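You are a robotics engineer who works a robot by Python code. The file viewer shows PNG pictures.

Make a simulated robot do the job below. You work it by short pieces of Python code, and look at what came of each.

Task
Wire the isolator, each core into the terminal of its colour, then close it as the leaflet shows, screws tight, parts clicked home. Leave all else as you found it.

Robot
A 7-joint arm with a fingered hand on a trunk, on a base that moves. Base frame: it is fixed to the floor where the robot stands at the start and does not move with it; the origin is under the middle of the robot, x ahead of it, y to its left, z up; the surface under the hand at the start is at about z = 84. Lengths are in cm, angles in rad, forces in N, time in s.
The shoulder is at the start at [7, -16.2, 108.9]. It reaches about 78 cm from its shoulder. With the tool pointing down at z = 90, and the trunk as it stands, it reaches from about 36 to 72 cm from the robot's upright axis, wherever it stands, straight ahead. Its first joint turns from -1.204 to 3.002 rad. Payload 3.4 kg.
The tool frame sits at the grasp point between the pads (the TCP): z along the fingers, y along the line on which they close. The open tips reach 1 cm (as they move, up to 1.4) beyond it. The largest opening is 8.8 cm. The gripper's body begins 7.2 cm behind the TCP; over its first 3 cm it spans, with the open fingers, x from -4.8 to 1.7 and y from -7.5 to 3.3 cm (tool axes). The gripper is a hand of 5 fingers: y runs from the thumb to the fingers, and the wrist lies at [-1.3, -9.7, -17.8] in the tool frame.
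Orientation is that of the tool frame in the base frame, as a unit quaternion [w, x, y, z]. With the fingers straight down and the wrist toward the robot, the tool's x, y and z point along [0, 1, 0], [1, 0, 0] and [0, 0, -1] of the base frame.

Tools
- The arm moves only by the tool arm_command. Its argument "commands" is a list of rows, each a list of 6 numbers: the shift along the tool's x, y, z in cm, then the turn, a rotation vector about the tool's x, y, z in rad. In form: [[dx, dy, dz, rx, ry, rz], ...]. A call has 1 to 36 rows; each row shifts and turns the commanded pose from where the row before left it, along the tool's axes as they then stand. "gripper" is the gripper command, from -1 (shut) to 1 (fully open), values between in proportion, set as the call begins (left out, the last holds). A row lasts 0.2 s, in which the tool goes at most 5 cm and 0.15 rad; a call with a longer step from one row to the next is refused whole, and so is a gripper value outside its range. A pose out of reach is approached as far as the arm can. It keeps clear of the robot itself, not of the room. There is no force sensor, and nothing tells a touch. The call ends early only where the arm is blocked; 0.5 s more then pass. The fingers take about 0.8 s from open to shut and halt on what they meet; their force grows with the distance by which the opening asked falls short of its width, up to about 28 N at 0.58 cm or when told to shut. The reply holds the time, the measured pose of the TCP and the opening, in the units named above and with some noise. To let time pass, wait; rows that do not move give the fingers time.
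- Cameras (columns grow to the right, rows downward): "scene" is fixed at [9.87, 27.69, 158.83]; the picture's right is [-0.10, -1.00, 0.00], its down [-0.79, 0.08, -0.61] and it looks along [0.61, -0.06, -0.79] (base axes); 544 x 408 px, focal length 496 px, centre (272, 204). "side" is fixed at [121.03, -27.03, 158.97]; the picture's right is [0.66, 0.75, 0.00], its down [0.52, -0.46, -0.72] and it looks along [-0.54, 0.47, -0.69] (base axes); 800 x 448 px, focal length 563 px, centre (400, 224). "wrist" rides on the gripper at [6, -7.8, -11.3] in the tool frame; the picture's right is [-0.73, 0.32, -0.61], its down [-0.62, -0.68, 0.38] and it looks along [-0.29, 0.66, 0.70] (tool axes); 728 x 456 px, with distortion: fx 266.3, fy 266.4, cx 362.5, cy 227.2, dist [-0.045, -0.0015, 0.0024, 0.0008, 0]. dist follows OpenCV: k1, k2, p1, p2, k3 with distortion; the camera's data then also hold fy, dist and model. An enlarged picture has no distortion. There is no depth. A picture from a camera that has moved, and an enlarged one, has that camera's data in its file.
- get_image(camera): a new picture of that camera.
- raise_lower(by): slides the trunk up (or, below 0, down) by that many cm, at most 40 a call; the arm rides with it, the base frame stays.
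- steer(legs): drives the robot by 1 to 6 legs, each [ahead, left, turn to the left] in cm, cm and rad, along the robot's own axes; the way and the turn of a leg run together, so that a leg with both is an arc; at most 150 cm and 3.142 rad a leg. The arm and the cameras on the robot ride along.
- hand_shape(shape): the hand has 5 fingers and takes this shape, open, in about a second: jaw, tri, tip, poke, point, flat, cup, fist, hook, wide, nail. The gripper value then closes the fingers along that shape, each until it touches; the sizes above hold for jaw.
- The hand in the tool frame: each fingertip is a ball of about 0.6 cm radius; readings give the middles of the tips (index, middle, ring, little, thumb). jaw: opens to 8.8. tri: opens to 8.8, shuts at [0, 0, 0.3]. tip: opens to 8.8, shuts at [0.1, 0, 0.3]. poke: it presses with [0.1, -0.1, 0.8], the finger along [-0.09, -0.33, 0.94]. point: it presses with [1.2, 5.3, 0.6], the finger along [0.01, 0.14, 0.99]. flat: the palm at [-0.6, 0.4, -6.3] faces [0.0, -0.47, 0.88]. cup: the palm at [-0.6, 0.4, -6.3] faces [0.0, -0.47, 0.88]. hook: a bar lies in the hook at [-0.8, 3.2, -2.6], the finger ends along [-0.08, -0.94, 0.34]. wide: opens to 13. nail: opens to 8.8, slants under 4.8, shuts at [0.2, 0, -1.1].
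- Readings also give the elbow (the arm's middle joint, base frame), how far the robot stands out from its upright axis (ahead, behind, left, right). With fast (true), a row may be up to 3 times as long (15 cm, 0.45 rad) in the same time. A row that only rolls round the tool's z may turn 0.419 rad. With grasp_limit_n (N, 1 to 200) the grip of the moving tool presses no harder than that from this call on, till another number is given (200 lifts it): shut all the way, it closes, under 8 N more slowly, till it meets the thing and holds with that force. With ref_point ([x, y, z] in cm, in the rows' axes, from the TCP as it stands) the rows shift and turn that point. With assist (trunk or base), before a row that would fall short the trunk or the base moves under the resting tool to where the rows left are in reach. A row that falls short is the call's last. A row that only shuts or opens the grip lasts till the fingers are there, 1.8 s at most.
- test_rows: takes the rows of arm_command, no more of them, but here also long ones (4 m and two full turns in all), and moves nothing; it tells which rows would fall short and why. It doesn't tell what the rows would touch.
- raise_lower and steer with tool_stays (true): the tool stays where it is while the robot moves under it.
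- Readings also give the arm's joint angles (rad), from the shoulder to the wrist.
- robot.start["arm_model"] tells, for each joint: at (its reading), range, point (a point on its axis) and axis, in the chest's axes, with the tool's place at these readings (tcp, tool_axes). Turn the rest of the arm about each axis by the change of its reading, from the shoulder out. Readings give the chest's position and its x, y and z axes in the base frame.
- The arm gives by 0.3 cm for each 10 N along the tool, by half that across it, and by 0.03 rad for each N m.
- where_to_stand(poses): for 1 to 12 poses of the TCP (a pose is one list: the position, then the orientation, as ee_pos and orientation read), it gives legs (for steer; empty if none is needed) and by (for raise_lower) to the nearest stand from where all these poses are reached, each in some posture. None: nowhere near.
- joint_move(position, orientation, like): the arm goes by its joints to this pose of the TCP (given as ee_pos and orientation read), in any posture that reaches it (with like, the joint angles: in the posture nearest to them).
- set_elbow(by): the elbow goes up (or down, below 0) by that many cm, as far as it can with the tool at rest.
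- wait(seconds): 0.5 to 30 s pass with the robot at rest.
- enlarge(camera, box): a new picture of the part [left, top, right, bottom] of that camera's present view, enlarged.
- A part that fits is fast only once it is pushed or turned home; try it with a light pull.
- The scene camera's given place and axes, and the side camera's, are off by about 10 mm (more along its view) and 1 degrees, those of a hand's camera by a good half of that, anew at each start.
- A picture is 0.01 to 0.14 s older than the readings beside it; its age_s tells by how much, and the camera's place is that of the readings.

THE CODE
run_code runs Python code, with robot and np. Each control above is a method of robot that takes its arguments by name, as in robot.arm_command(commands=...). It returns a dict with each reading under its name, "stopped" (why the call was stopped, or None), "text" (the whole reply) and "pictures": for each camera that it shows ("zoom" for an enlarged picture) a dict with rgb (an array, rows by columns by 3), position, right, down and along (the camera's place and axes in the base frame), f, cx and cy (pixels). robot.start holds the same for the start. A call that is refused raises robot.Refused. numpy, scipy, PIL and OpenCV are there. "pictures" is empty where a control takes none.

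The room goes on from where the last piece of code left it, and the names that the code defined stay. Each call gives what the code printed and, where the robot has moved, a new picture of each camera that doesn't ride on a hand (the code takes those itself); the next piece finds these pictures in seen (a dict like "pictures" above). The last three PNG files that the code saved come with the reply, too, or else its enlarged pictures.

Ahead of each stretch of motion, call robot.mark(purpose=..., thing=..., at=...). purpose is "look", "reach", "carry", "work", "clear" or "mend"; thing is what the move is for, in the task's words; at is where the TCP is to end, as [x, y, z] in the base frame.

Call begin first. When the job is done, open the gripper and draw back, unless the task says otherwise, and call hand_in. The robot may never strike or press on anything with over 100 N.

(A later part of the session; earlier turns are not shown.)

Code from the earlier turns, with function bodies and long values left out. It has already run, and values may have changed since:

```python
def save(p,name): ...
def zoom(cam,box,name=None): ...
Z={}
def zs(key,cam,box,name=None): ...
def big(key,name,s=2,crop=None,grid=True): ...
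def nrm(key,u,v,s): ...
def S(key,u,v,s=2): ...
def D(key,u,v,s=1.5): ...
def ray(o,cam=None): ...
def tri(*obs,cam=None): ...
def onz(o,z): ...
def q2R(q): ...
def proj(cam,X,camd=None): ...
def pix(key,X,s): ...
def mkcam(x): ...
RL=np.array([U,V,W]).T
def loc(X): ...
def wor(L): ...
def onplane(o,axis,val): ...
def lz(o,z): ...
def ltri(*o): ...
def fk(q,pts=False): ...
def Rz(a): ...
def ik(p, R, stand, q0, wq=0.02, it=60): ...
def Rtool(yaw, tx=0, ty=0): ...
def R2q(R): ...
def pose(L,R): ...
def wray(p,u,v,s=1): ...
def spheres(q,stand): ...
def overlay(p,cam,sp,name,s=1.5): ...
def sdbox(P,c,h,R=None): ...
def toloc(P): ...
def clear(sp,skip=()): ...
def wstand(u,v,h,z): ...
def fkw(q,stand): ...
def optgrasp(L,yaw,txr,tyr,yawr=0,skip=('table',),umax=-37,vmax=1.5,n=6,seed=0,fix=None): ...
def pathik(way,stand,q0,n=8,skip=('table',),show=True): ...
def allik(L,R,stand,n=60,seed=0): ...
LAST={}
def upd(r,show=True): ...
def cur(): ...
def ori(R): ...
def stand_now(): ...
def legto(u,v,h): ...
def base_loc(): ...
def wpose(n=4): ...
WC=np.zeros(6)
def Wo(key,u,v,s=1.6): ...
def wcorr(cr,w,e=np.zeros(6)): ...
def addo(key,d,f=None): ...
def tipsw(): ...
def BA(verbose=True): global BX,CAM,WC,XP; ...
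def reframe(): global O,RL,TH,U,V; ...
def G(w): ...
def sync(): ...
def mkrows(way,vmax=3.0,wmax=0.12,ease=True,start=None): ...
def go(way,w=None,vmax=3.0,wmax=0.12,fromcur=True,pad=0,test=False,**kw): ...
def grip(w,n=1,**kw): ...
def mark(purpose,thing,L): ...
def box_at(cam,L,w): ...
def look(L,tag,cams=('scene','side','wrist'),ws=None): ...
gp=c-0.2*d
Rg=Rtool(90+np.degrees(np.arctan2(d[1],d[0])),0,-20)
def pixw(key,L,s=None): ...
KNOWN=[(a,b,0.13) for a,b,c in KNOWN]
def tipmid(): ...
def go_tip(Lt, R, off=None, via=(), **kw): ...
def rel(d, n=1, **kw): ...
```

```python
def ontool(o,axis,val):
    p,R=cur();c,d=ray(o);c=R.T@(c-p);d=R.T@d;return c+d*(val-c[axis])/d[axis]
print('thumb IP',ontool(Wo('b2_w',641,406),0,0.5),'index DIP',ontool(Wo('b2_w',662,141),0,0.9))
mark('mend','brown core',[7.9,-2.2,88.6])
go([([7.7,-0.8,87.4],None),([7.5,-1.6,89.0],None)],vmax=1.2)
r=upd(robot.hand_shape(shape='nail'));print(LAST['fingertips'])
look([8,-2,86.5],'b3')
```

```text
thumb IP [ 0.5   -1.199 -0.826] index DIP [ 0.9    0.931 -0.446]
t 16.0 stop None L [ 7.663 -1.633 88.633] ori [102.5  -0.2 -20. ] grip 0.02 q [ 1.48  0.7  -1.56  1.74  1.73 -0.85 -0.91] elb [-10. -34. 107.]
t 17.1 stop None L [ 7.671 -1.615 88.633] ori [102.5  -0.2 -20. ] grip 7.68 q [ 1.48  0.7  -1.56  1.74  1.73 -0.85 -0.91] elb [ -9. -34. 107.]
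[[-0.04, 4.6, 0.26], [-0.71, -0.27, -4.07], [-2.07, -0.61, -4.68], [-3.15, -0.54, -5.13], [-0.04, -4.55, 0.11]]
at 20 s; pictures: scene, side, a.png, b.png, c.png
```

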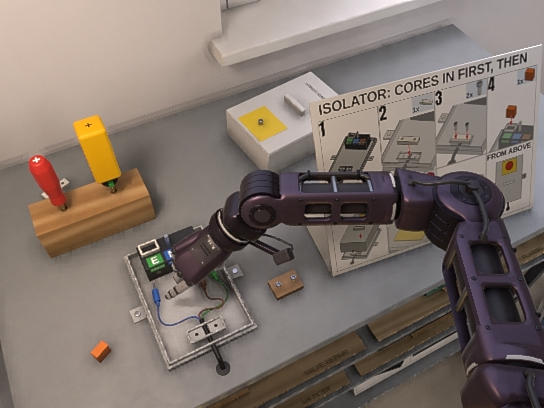

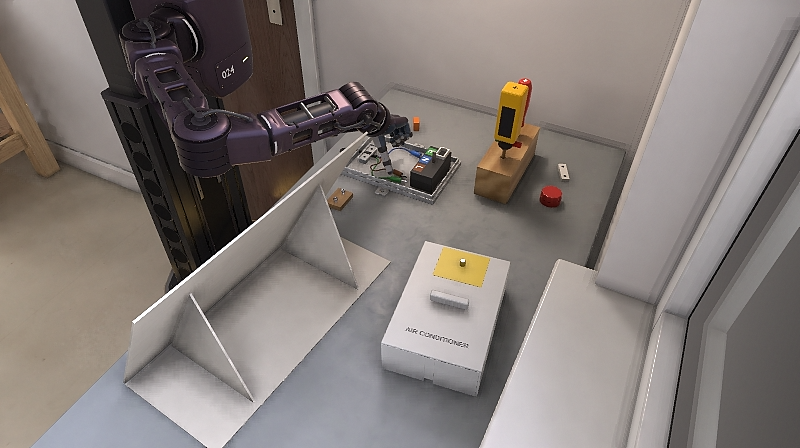

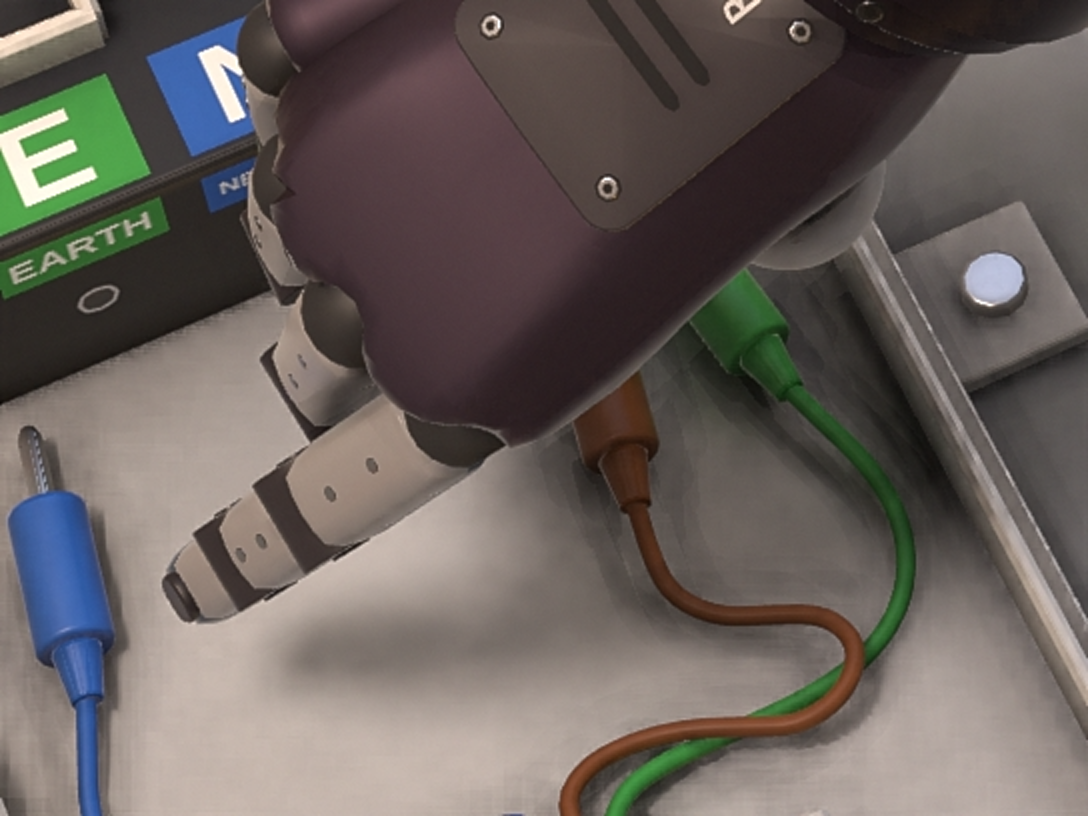

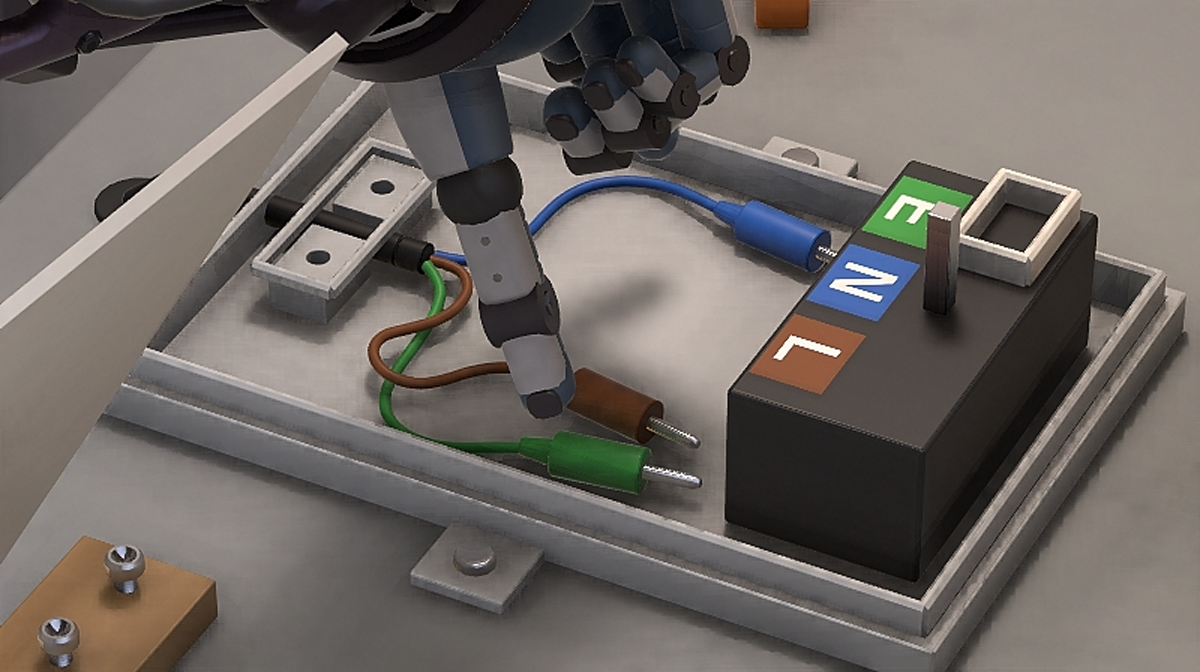

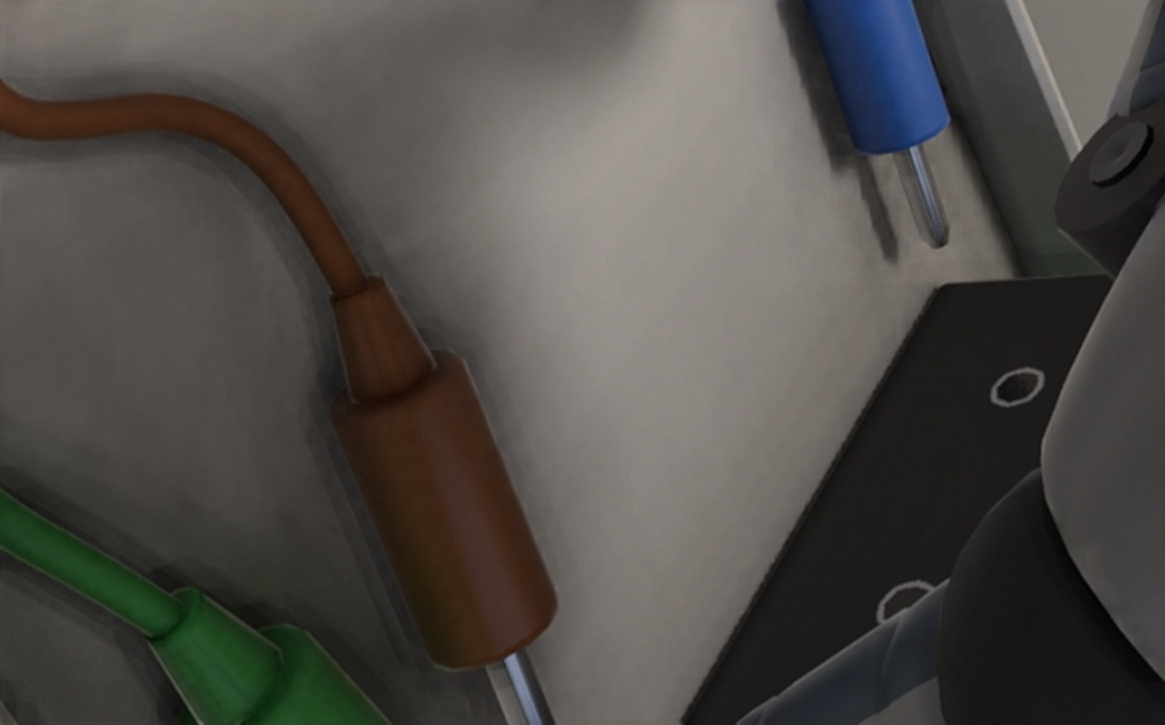

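```python
def plugfit(tip,rear,z=85.44):
    a=lz(tip,z);b=lz(rear,z);d=(a-b)/np.linalg.norm(a-b);print('tip',a,'rear',b,'len',np.linalg.norm(a-b),'yaw',np.degrees(np.arctan2(d[1],d[0])));return b+1.93*d,d
print(ltri(S('b3_s',635,505),Wo('b3_w',357,288)))
c,d=plugfit(D('b3_d',697,442),S('b3_s',635,505));print(c)
print('hE',pixw('b3_w',loc(XP['hE'])),'seen 1017,387')
grip(2.1)
look([8,-2,86.5],'b4')
```

```text
(array([ 6.769, -2.565, 85.326]), np.float64(0.025))
tip [10.971 -3.254 85.44 ] rear [ 6.738 -2.552 85.44 ] len 4.290847907650073 yaw -9.41254662063712
[ 8.642 -2.868 85.44 ]
hE [1024.  386.] seen 1017,387
t 24.0 stop None L [ 7.667 -1.624 88.633] ori [102.5  -0.2 -20. ] grip 2.13 q [ 1.48  0.7  -1.56  1.74  1.73 -0.85 -0.91] elb [ -9. -34. 107.]
tips [[6.78, -0.25, 89.58], [7.44, -3.37, 89.67]] [0.21, 1.54, -1.08] [0.21, -1.65, -1.18]
at 24 s; pictures: scene, side, a.png, b.png, c.png
```

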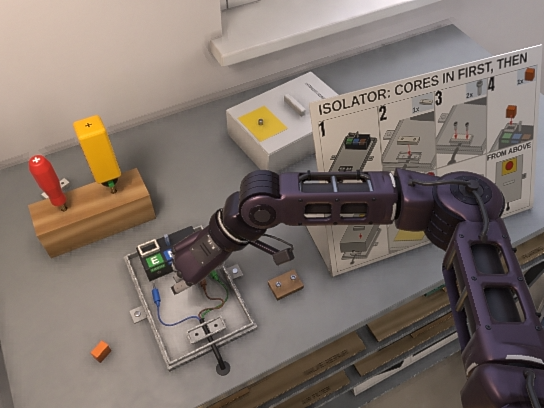

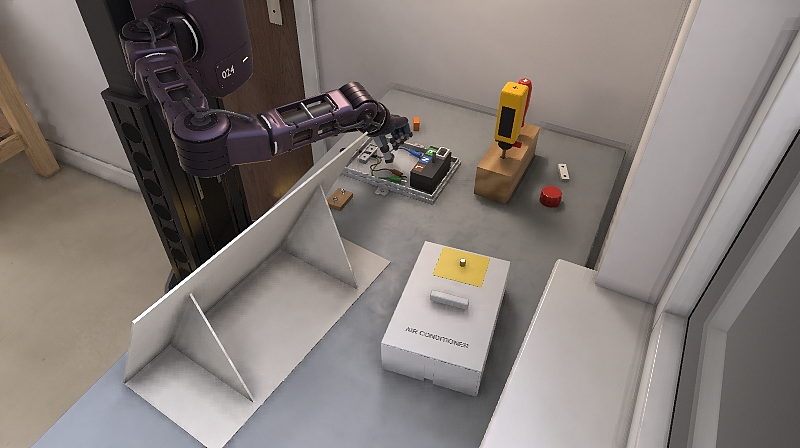

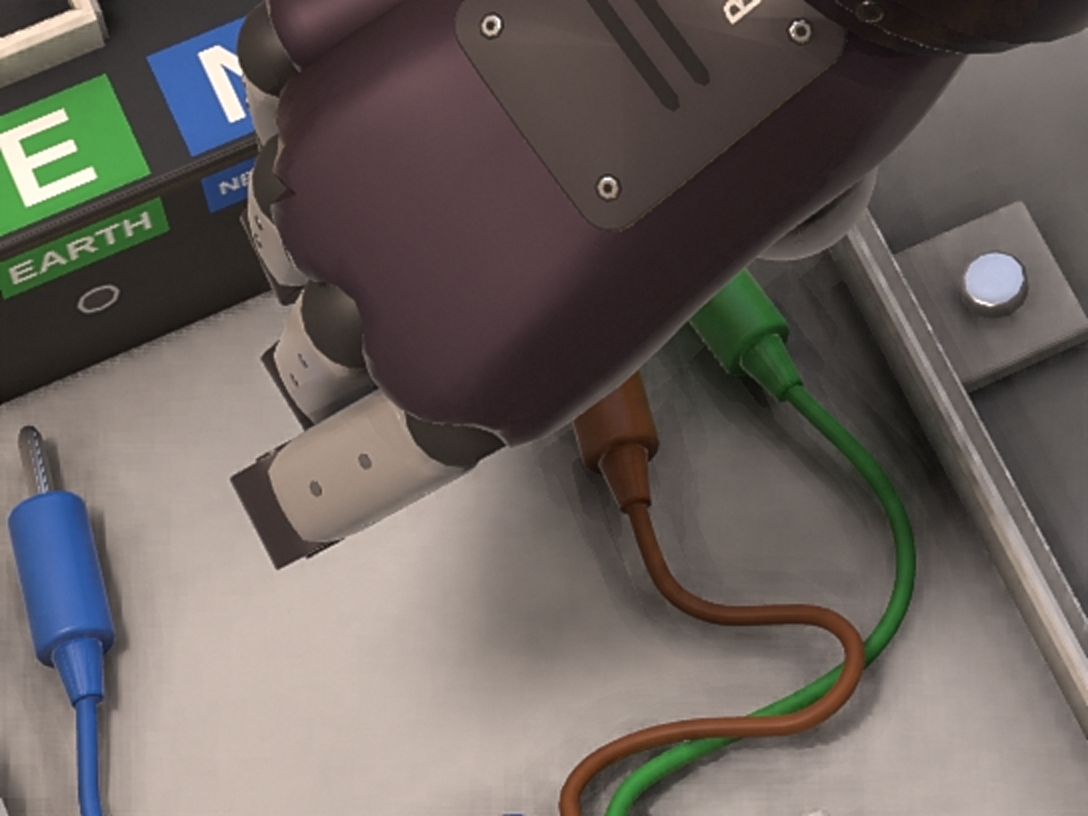

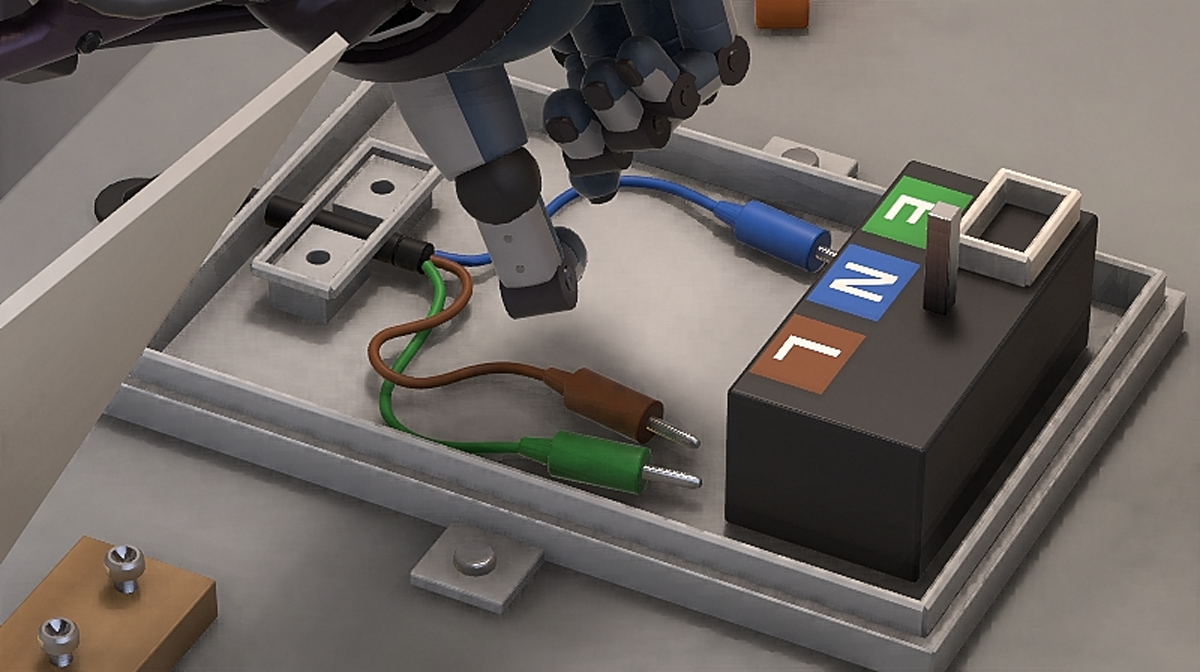

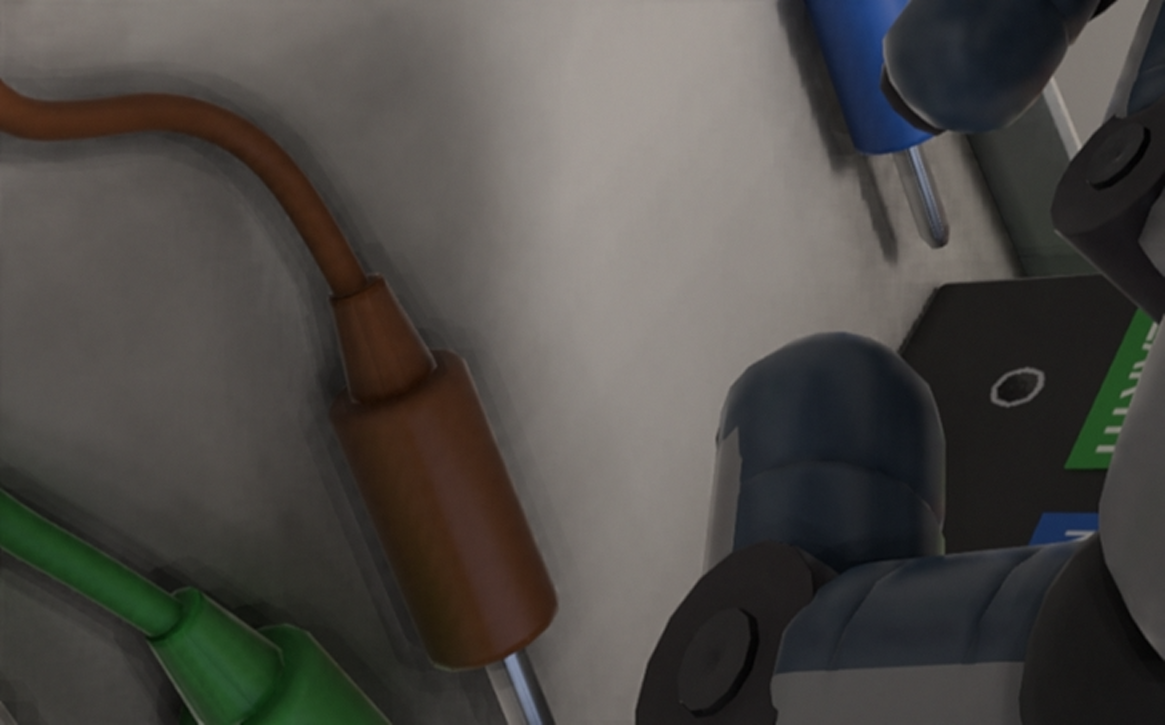

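```python
p,R=cur();wp=Z['b4_w'];Rn=np.array([wp['right'],wp['down'],wp['along']]).T
MC=(R.T@(np.array(wp['position'])-p),R.T@Rn);print(MC)
def wtool(key,u,v,axis,val,s=1.6):
    c,Rm=wcorr(MC,WC);n=nrm(key,u,v,s);d=Rm@np.array([n[0],n[1],1]);return c+d*(val-c[axis])/d[axis]
def toolpix(key,X,s=1.6):
    c,Rm=wcorr(MC,WC);v=Rm.T@(np.array(X)-c);p=Z[key];return ((v[:2]/v[2]*p['f']+[p['cx'],p['cy']])*s).round(0)
print('tip shape, open 2: thumb IP',wtool('b1_w',565,573,0,0.85),'index DIP',wtool('b1_w',738,12,0,0.95),'index ball',wtool('b1_w',683,192,0,0),'thumb ball',wtool('b1_w',520,565,0,0.04))
print('nail: thumb IP',wtool('b4_w',717,660,0,1.05),'thumb ball',wtool('b4_w',832,443,0,0.21),'index ball',wtool('b4_w',975,42,0,0.21))
print('open thumb IP',wtool('w2',548,572,0,0.8),'index DIP',wtool('w2',728,103,0,0.95),'index ball',wtool('w2',712,143,0,0))
print('side: nail thumb IP',ontool(D('b4_d',570,288),0,-0.6))
```

```text
(array([  5.936,  -7.815, -11.252]), array([[-0.725, -0.625, -0.289],
       [ 0.324, -0.68 ,  0.658],
       [-0.607,  0.384,  0.695]]))
tip shape, open 2: thumb IP [ 0.85  -2.799 -1.692] index DIP [ 0.95   1.953 -1.172] index ball [0.    1.644 0.352] thumb ball [ 0.04  -1.753  0.386]
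nail: thumb IP [ 1.05  -3.934 -2.354] thumb ball [ 0.21  -1.812 -1.233] index ball [ 0.21   1.686 -1.128]
open thumb IP [ 0.8   -4.587 -1.516] index DIP [ 0.95   3.962 -1.49 ] index ball [0.    4.965 0.283]
side: nail thumb IP [-0.6   -3.298 -1.342]
at 24 s; pictures: none, as the robot has not moved
```

```python
gp=c-0.33*d;yb=90+np.degrees(np.arctan2(d[1],d[0]));Rg=Rtool(yb,-3,-18)
side=np.array([-d[1],d[0],0])
mark('reach','brown core',gp+[0,0,0.4])
r=upd(robot.hand_shape(shape='tip'))
go_tip(gp+0.27*side+[0,0,1.7],Rg,off=[0,-0.04,0.35],w=1.6,vmax=0.6,wmax=0.08,pad=1)
print(LAST['fingertips'],np.round([loc(t) for t in tipsw()],2))
look(gp,'b5',cams=('side','wrist'))
```

```text
t 24.9 stop None L [ 7.667 -1.624 88.633] ori [102.5  -0.2 -20. ] grip 8.11 q [ 1.48  0.7  -1.56  1.74  1.73 -0.85 -0.91] elb [ -9. -34. 107.]
t 27.1 stop None L [ 8.307 -2.544 87.533] ori [ 80.6  -2.6 -18. ] grip 1.37 q [ 1.48  0.74 -1.62  1.86  1.32 -0.74 -0.25] elb [-10. -35. 107.]
  tipmid [ 8.195 -2.644 87.444] aim [ 8.36  -2.547 87.14 ]
[[0.13, 0.66, 0.02], [-0.71, -0.27, -4.1], [-2.07, -0.61, -4.68], [-3.03, -0.7, -5.26], [0.1, -0.9, 0.08]] [[ 8.3  -1.87 87.5 ]
 [ 7.65 -2.9  91.63]
 [ 8.68 -3.46 92.59]
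 [ 9.39 -3.71 93.43]
 [ 8.09 -3.42 87.38]]
at 27 s; pictures: scene, side, a.png, b.png
```

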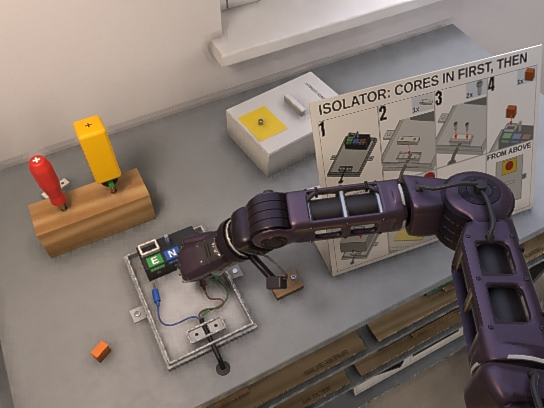

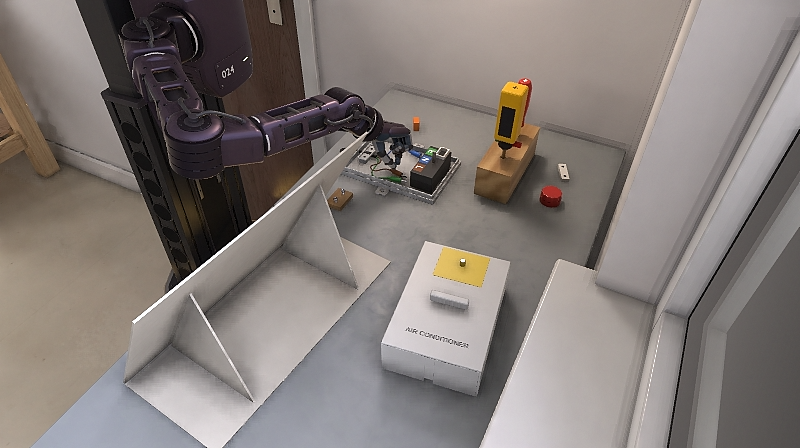

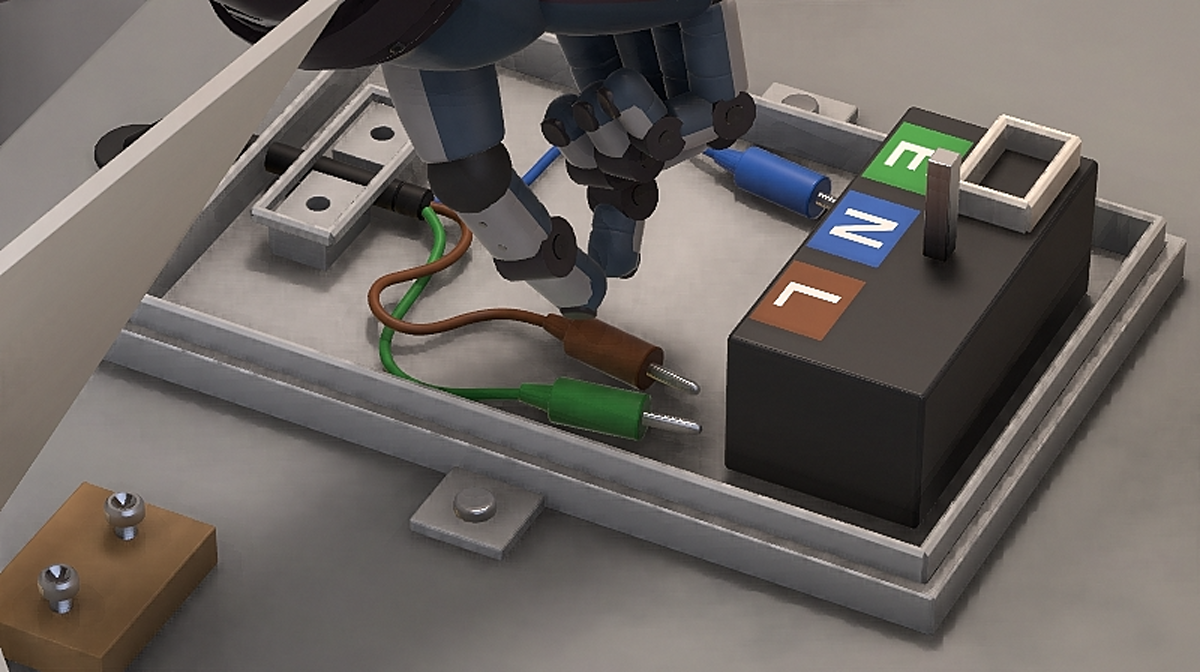

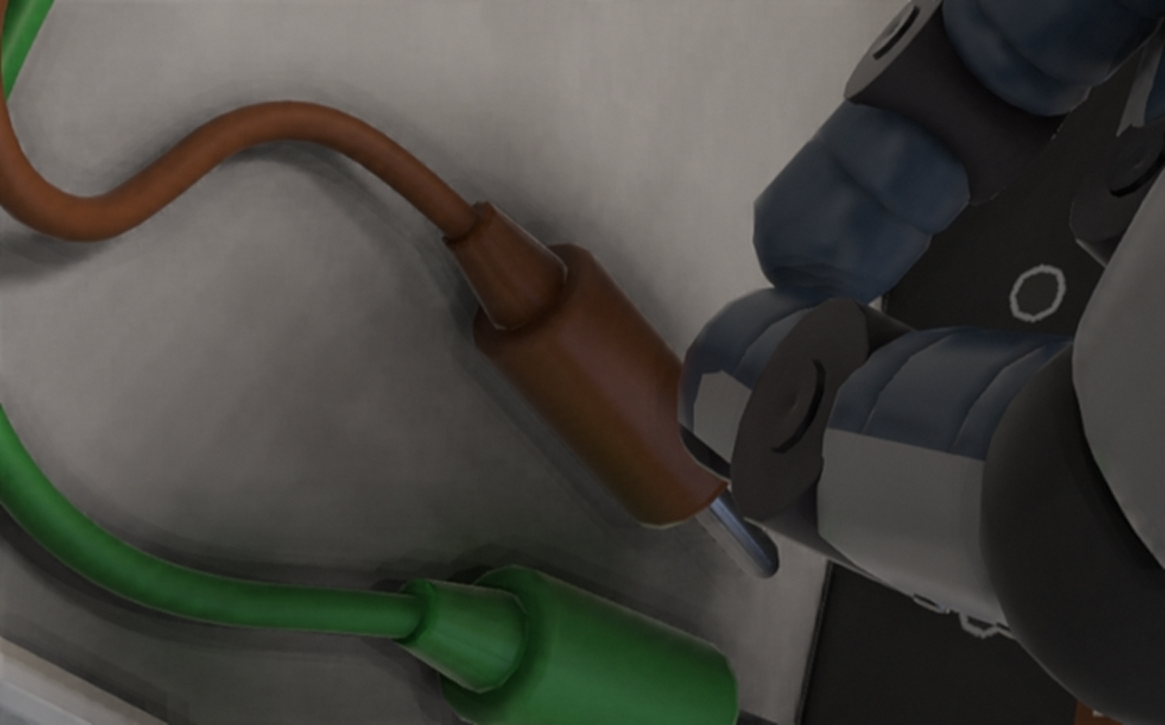

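```python
for i in range(2):
    upd(robot.wait(seconds=0.7));print(LAST['fingertips'])
```

```text
t 27.8 stop None L [ 8.311 -2.535 87.533] ori [ 80.6  -2.6 -18. ] grip 1.46 q [ 1.48  0.74 -1.62  1.86  1.32 -0.74 -0.26] elb [-10. -35. 107.]
[[0.0, 1.29, 0.3], [-0.68, -0.32, -3.97], [-2.1, -0.64, -4.65], [-3.12, -0.69, -5.2], [-0.07, -1.57, 0.14]]
t 28.5 stop None L [ 8.307 -2.544 87.533] ori [ 80.6  -2.6 -18. ] grip 1.46 q [ 1.48  0.74 -1.62  1.86  1.32 -0.74 -0.26] elb [-10. -35. 107.]
[[0.0, 1.29, 0.3], [-0.68, -0.32, -3.97], [-2.1, -0.64, -4.65], [-3.12, -0.69, -5.2], [-0.07, -1.57, 0.14]]
at 29 s; pictures: scene, side
```

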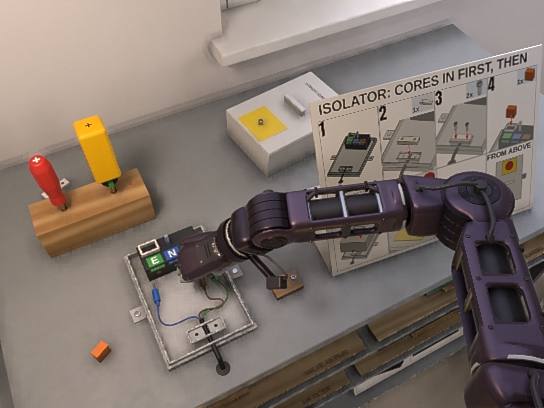

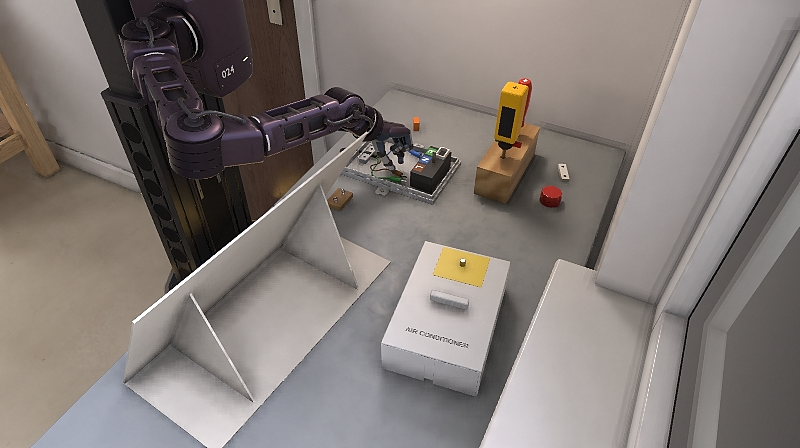

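```python
print(np.round([loc(t) for t in tipsw()],2))
print('plug check',pixw('b5_w',[6.75,-2.555,85.42]),pixw('b5_w',[10.97,-3.254,85.44]))
go_tip(gp+0.25*side+[0,0,-0.08],Rg,vmax=0.6)
print(LAST['fingertips'],np.round([loc(t) for t in tipsw()],2))
look(gp,'b6',cams=('side','wrist'))
```

```text
[[ 8.61 -1.27 87.31]
 [ 7.65 -2.95 91.5 ]
 [ 8.72 -3.5  92.57]
 [ 9.49 -3.71 93.4 ]
 [ 8.16 -4.1  87.35]]
plug check [466. 234.] [767. 572.]
t 30.0 stop None L [ 8.124 -2.383 85.853] ori [ 80.6  -3.1 -18.1] grip 1.47 q [ 1.44  0.74 -1.63  1.85  1.28 -0.71 -0.25] elb [-10. -35. 106.]
  tipmid [ 8.203 -2.527 85.647] aim [ 8.357 -2.567 85.36 ]
[[0.0, 1.29, 0.3], [-0.68, -0.32, -3.97], [-2.1, -0.64, -4.65], [-3.12, -0.69, -5.2], [-0.07, -1.57, 0.14]] [[ 8.43 -1.11 85.64]
 [ 7.46 -2.82 89.81]
 [ 8.52 -3.37 90.88]
 [ 9.29 -3.6  91.72]
 [ 7.98 -3.94 85.66]]
at 30 s; pictures: scene, side, a.png, b.png
```

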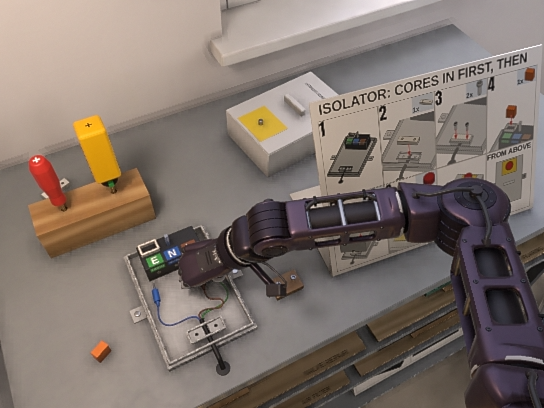

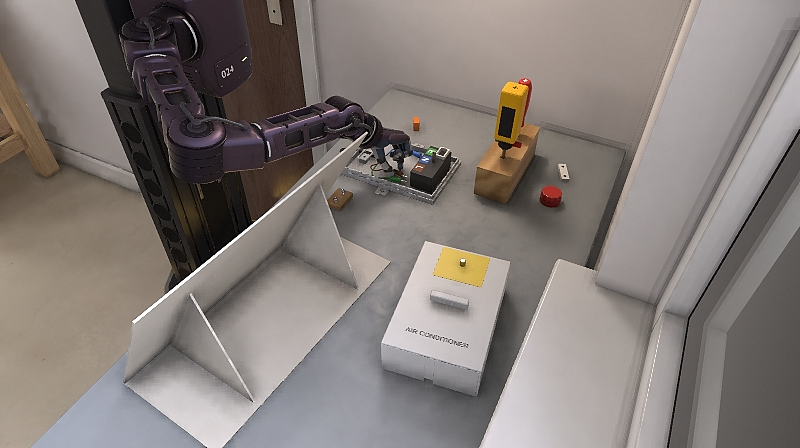

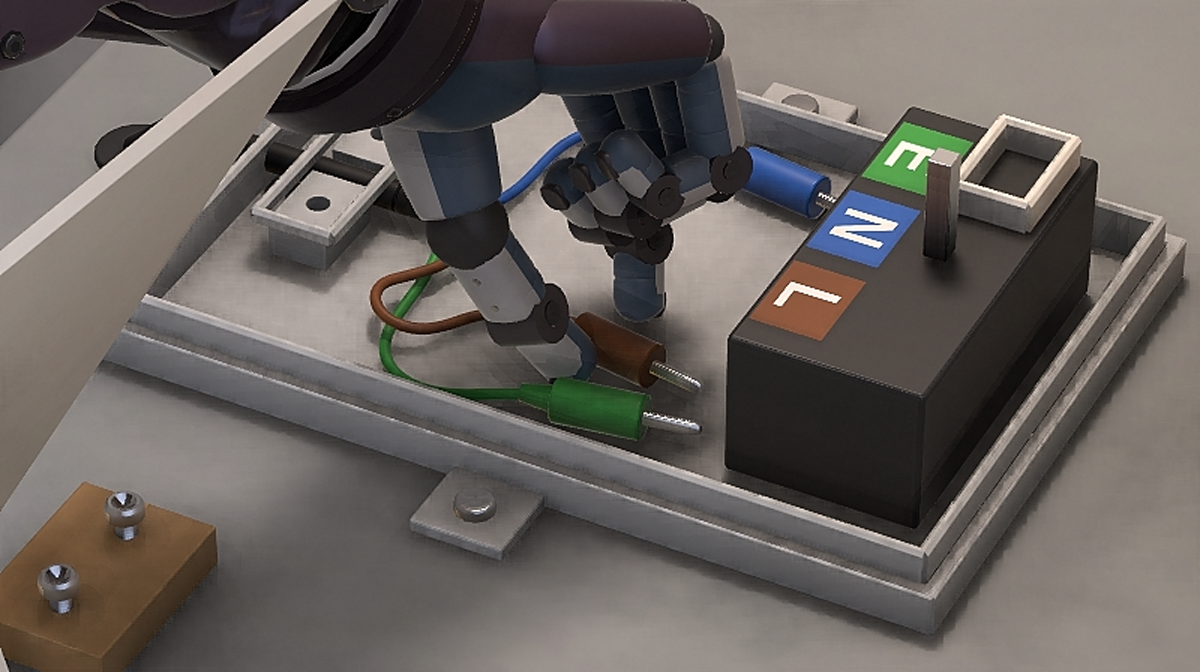

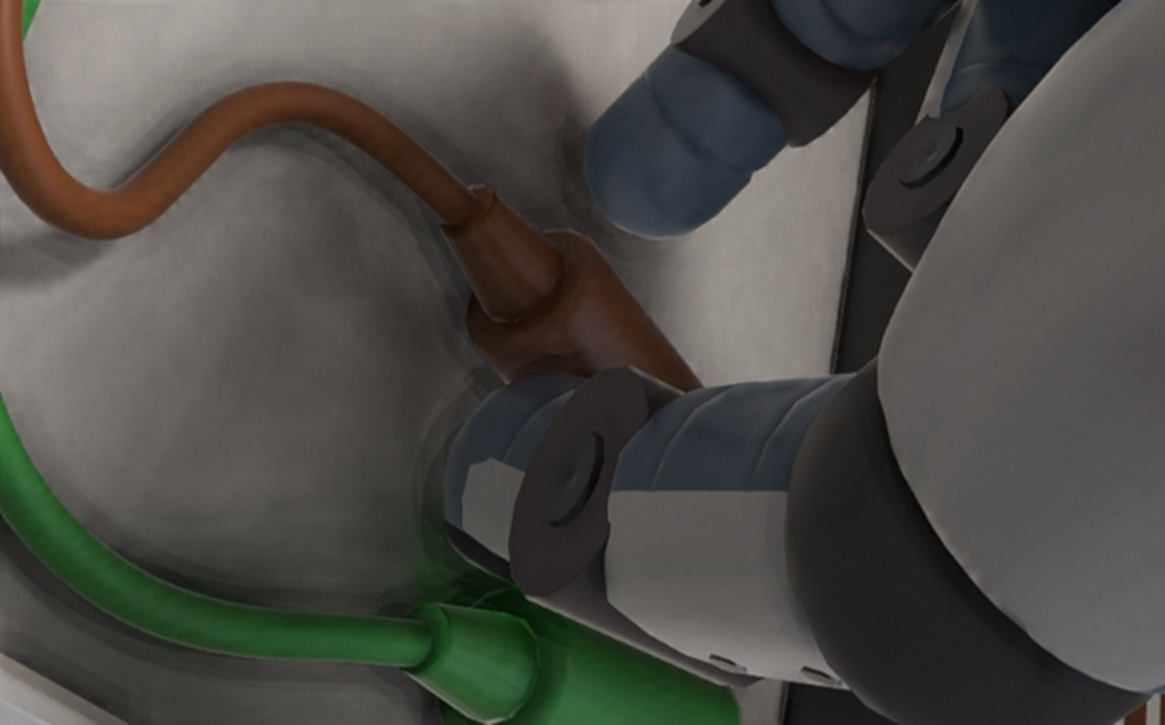

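```python
print('index seen',ltri(D('b6_d',640,297),Wo('b6_w',660,163)),wtool('b6_w',660,163,0,0),wtool('b6_w',535,465,0,-0.05))
print('plug',ltri(D('b6_d',697,386),Wo('b6_w',660,163))[0],pixw('b6_w',[6.75,-2.5,85.42]))
grip(0,n=3,grasp_limit_n=5)
upd(robot.wait(seconds=0.6));print(LAST['fingertips'],np.round([loc(t) for t in tipsw()],2)[[0,4]])
look(gp,'b7',cams=('side','wrist'))
```

```text
index seen (array([ 8.385, -1.076, 85.656]), np.float64(0.015)) [0.    1.313 0.381] [-0.05  -1.374  0.47 ]
plug [ 9.869 -0.398 83.918] [468. 213.]
t 31.5 stop None L [ 8.163 -2.367 85.833] ori [ 80.6  -3.1 -18.2] grip 0.26 q [ 1.44  0.74 -1.63  1.85  1.28 -0.71 -0.25] elb [-10. -35. 106.]
tips [[8.34, -1.64, 85.55], [8.2, -3.61, 85.48]] [0.05, 0.73, 0.32] [-0.14, -1.24, 0.35]
t 32.1 stop None L [ 8.163 -2.367 85.833] ori [ 80.6  -3.1 -18.2] grip 0.26 q [ 1.44  0.74 -1.63  1.85  1.28 -0.71 -0.25] elb [-10. -35. 106.]
[[0.05, 0.73, 0.32], [-0.7, -0.16, -4.83], [-2.1, -0.49, -5.26], [-3.03, -0.55, -5.81], [-0.14, -1.24, 0.35]] [[ 8.34 -1.64 85.55]
 [ 8.2  -3.61 85.48]]
at 32 s; pictures: scene, side, a.png, b.png
```

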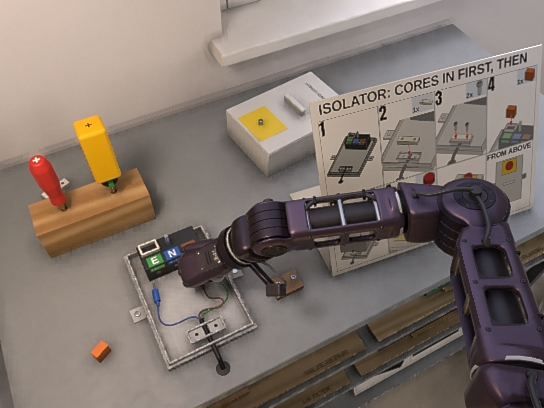

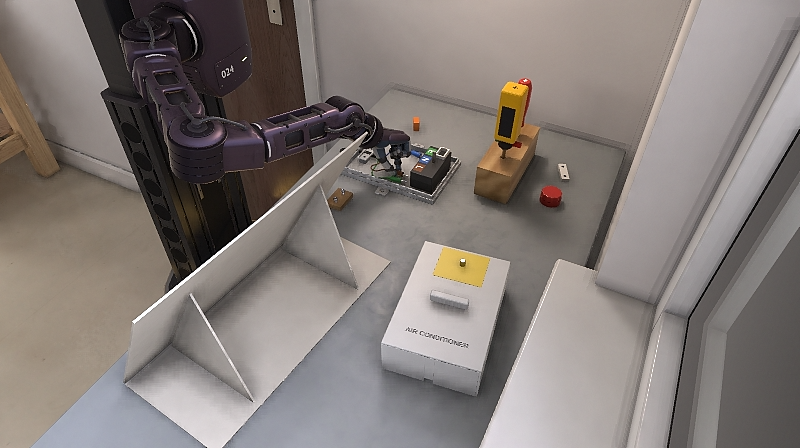

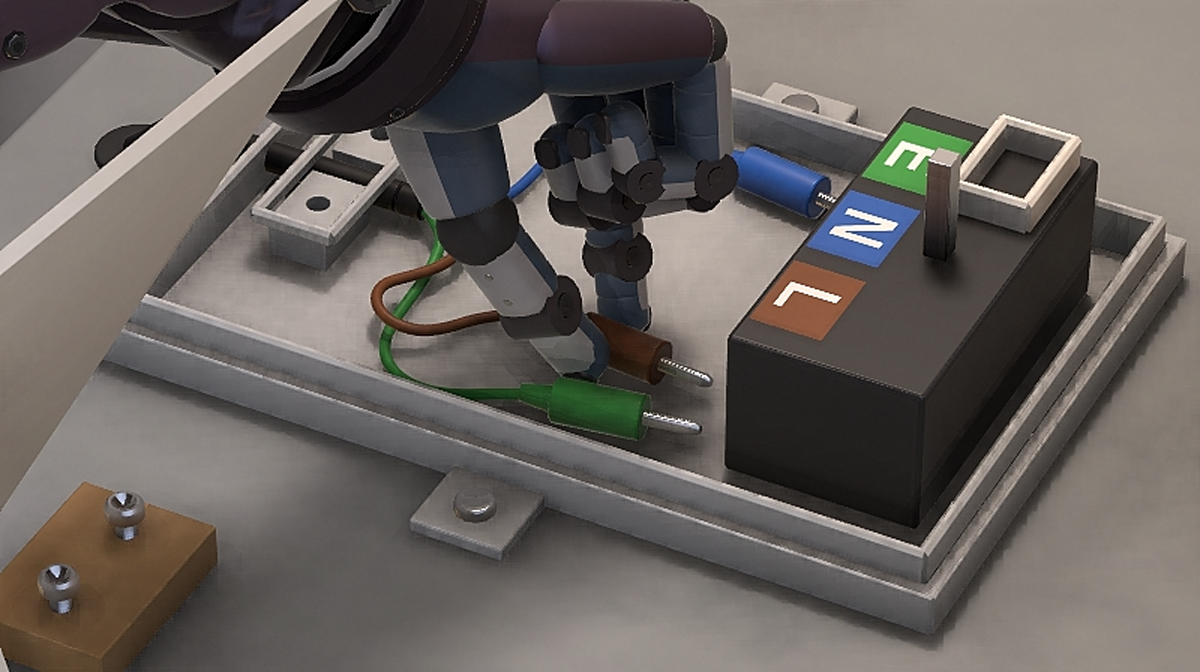

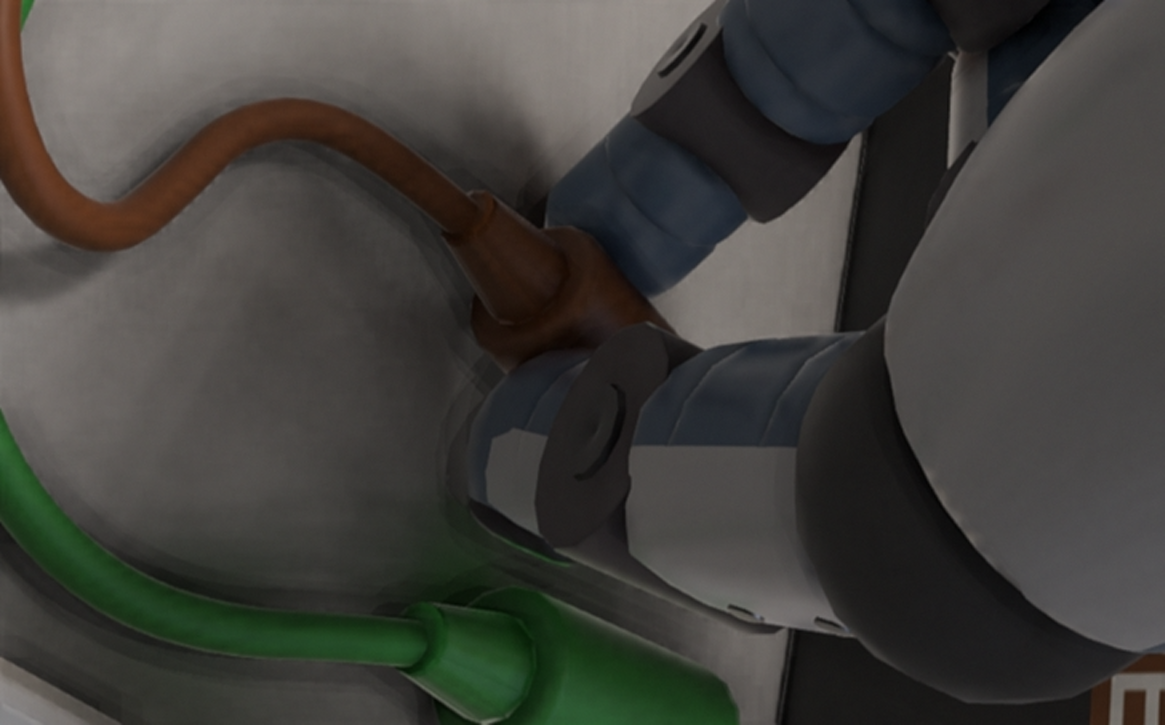

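```python
plugfit(D('b7_d',709,381),Wo('b7_w',470,214))
mark('carry','brown core',[11.0,-2.8,87.0])
go_tip([8.3,-2.85,86.9],Rtool(85,-3,-18),vmax=0.5,pad=1)
print(LAST['fingertips'])
look([9,-3,86.6],'b8')
```

```text
tip [11.102 -2.891 85.44 ] rear [ 6.781 -2.5   85.44 ] len 4.338724733942156 yaw -5.172500458243526
t 33.5 stop None L [ 8.253 -2.728 86.823] ori [ 85.   -3.3 -17.9] grip 0.46 q [ 1.46  0.75 -1.62  1.83  1.44 -0.71 -0.43] elb [-10. -36. 106.]
  tipmid [ 8.272 -2.905 86.561] aim [ 8.3  -2.85 86.9 ]
[[0.05, 0.73, 0.32], [-0.76, -0.25, -4.51], [-2.06, -0.53, -5.1], [-3.05, -0.54, -5.7], [0.04, -1.11, 0.18]]
at 33 s; pictures: scene, side, a.png, b.png, c.png
```

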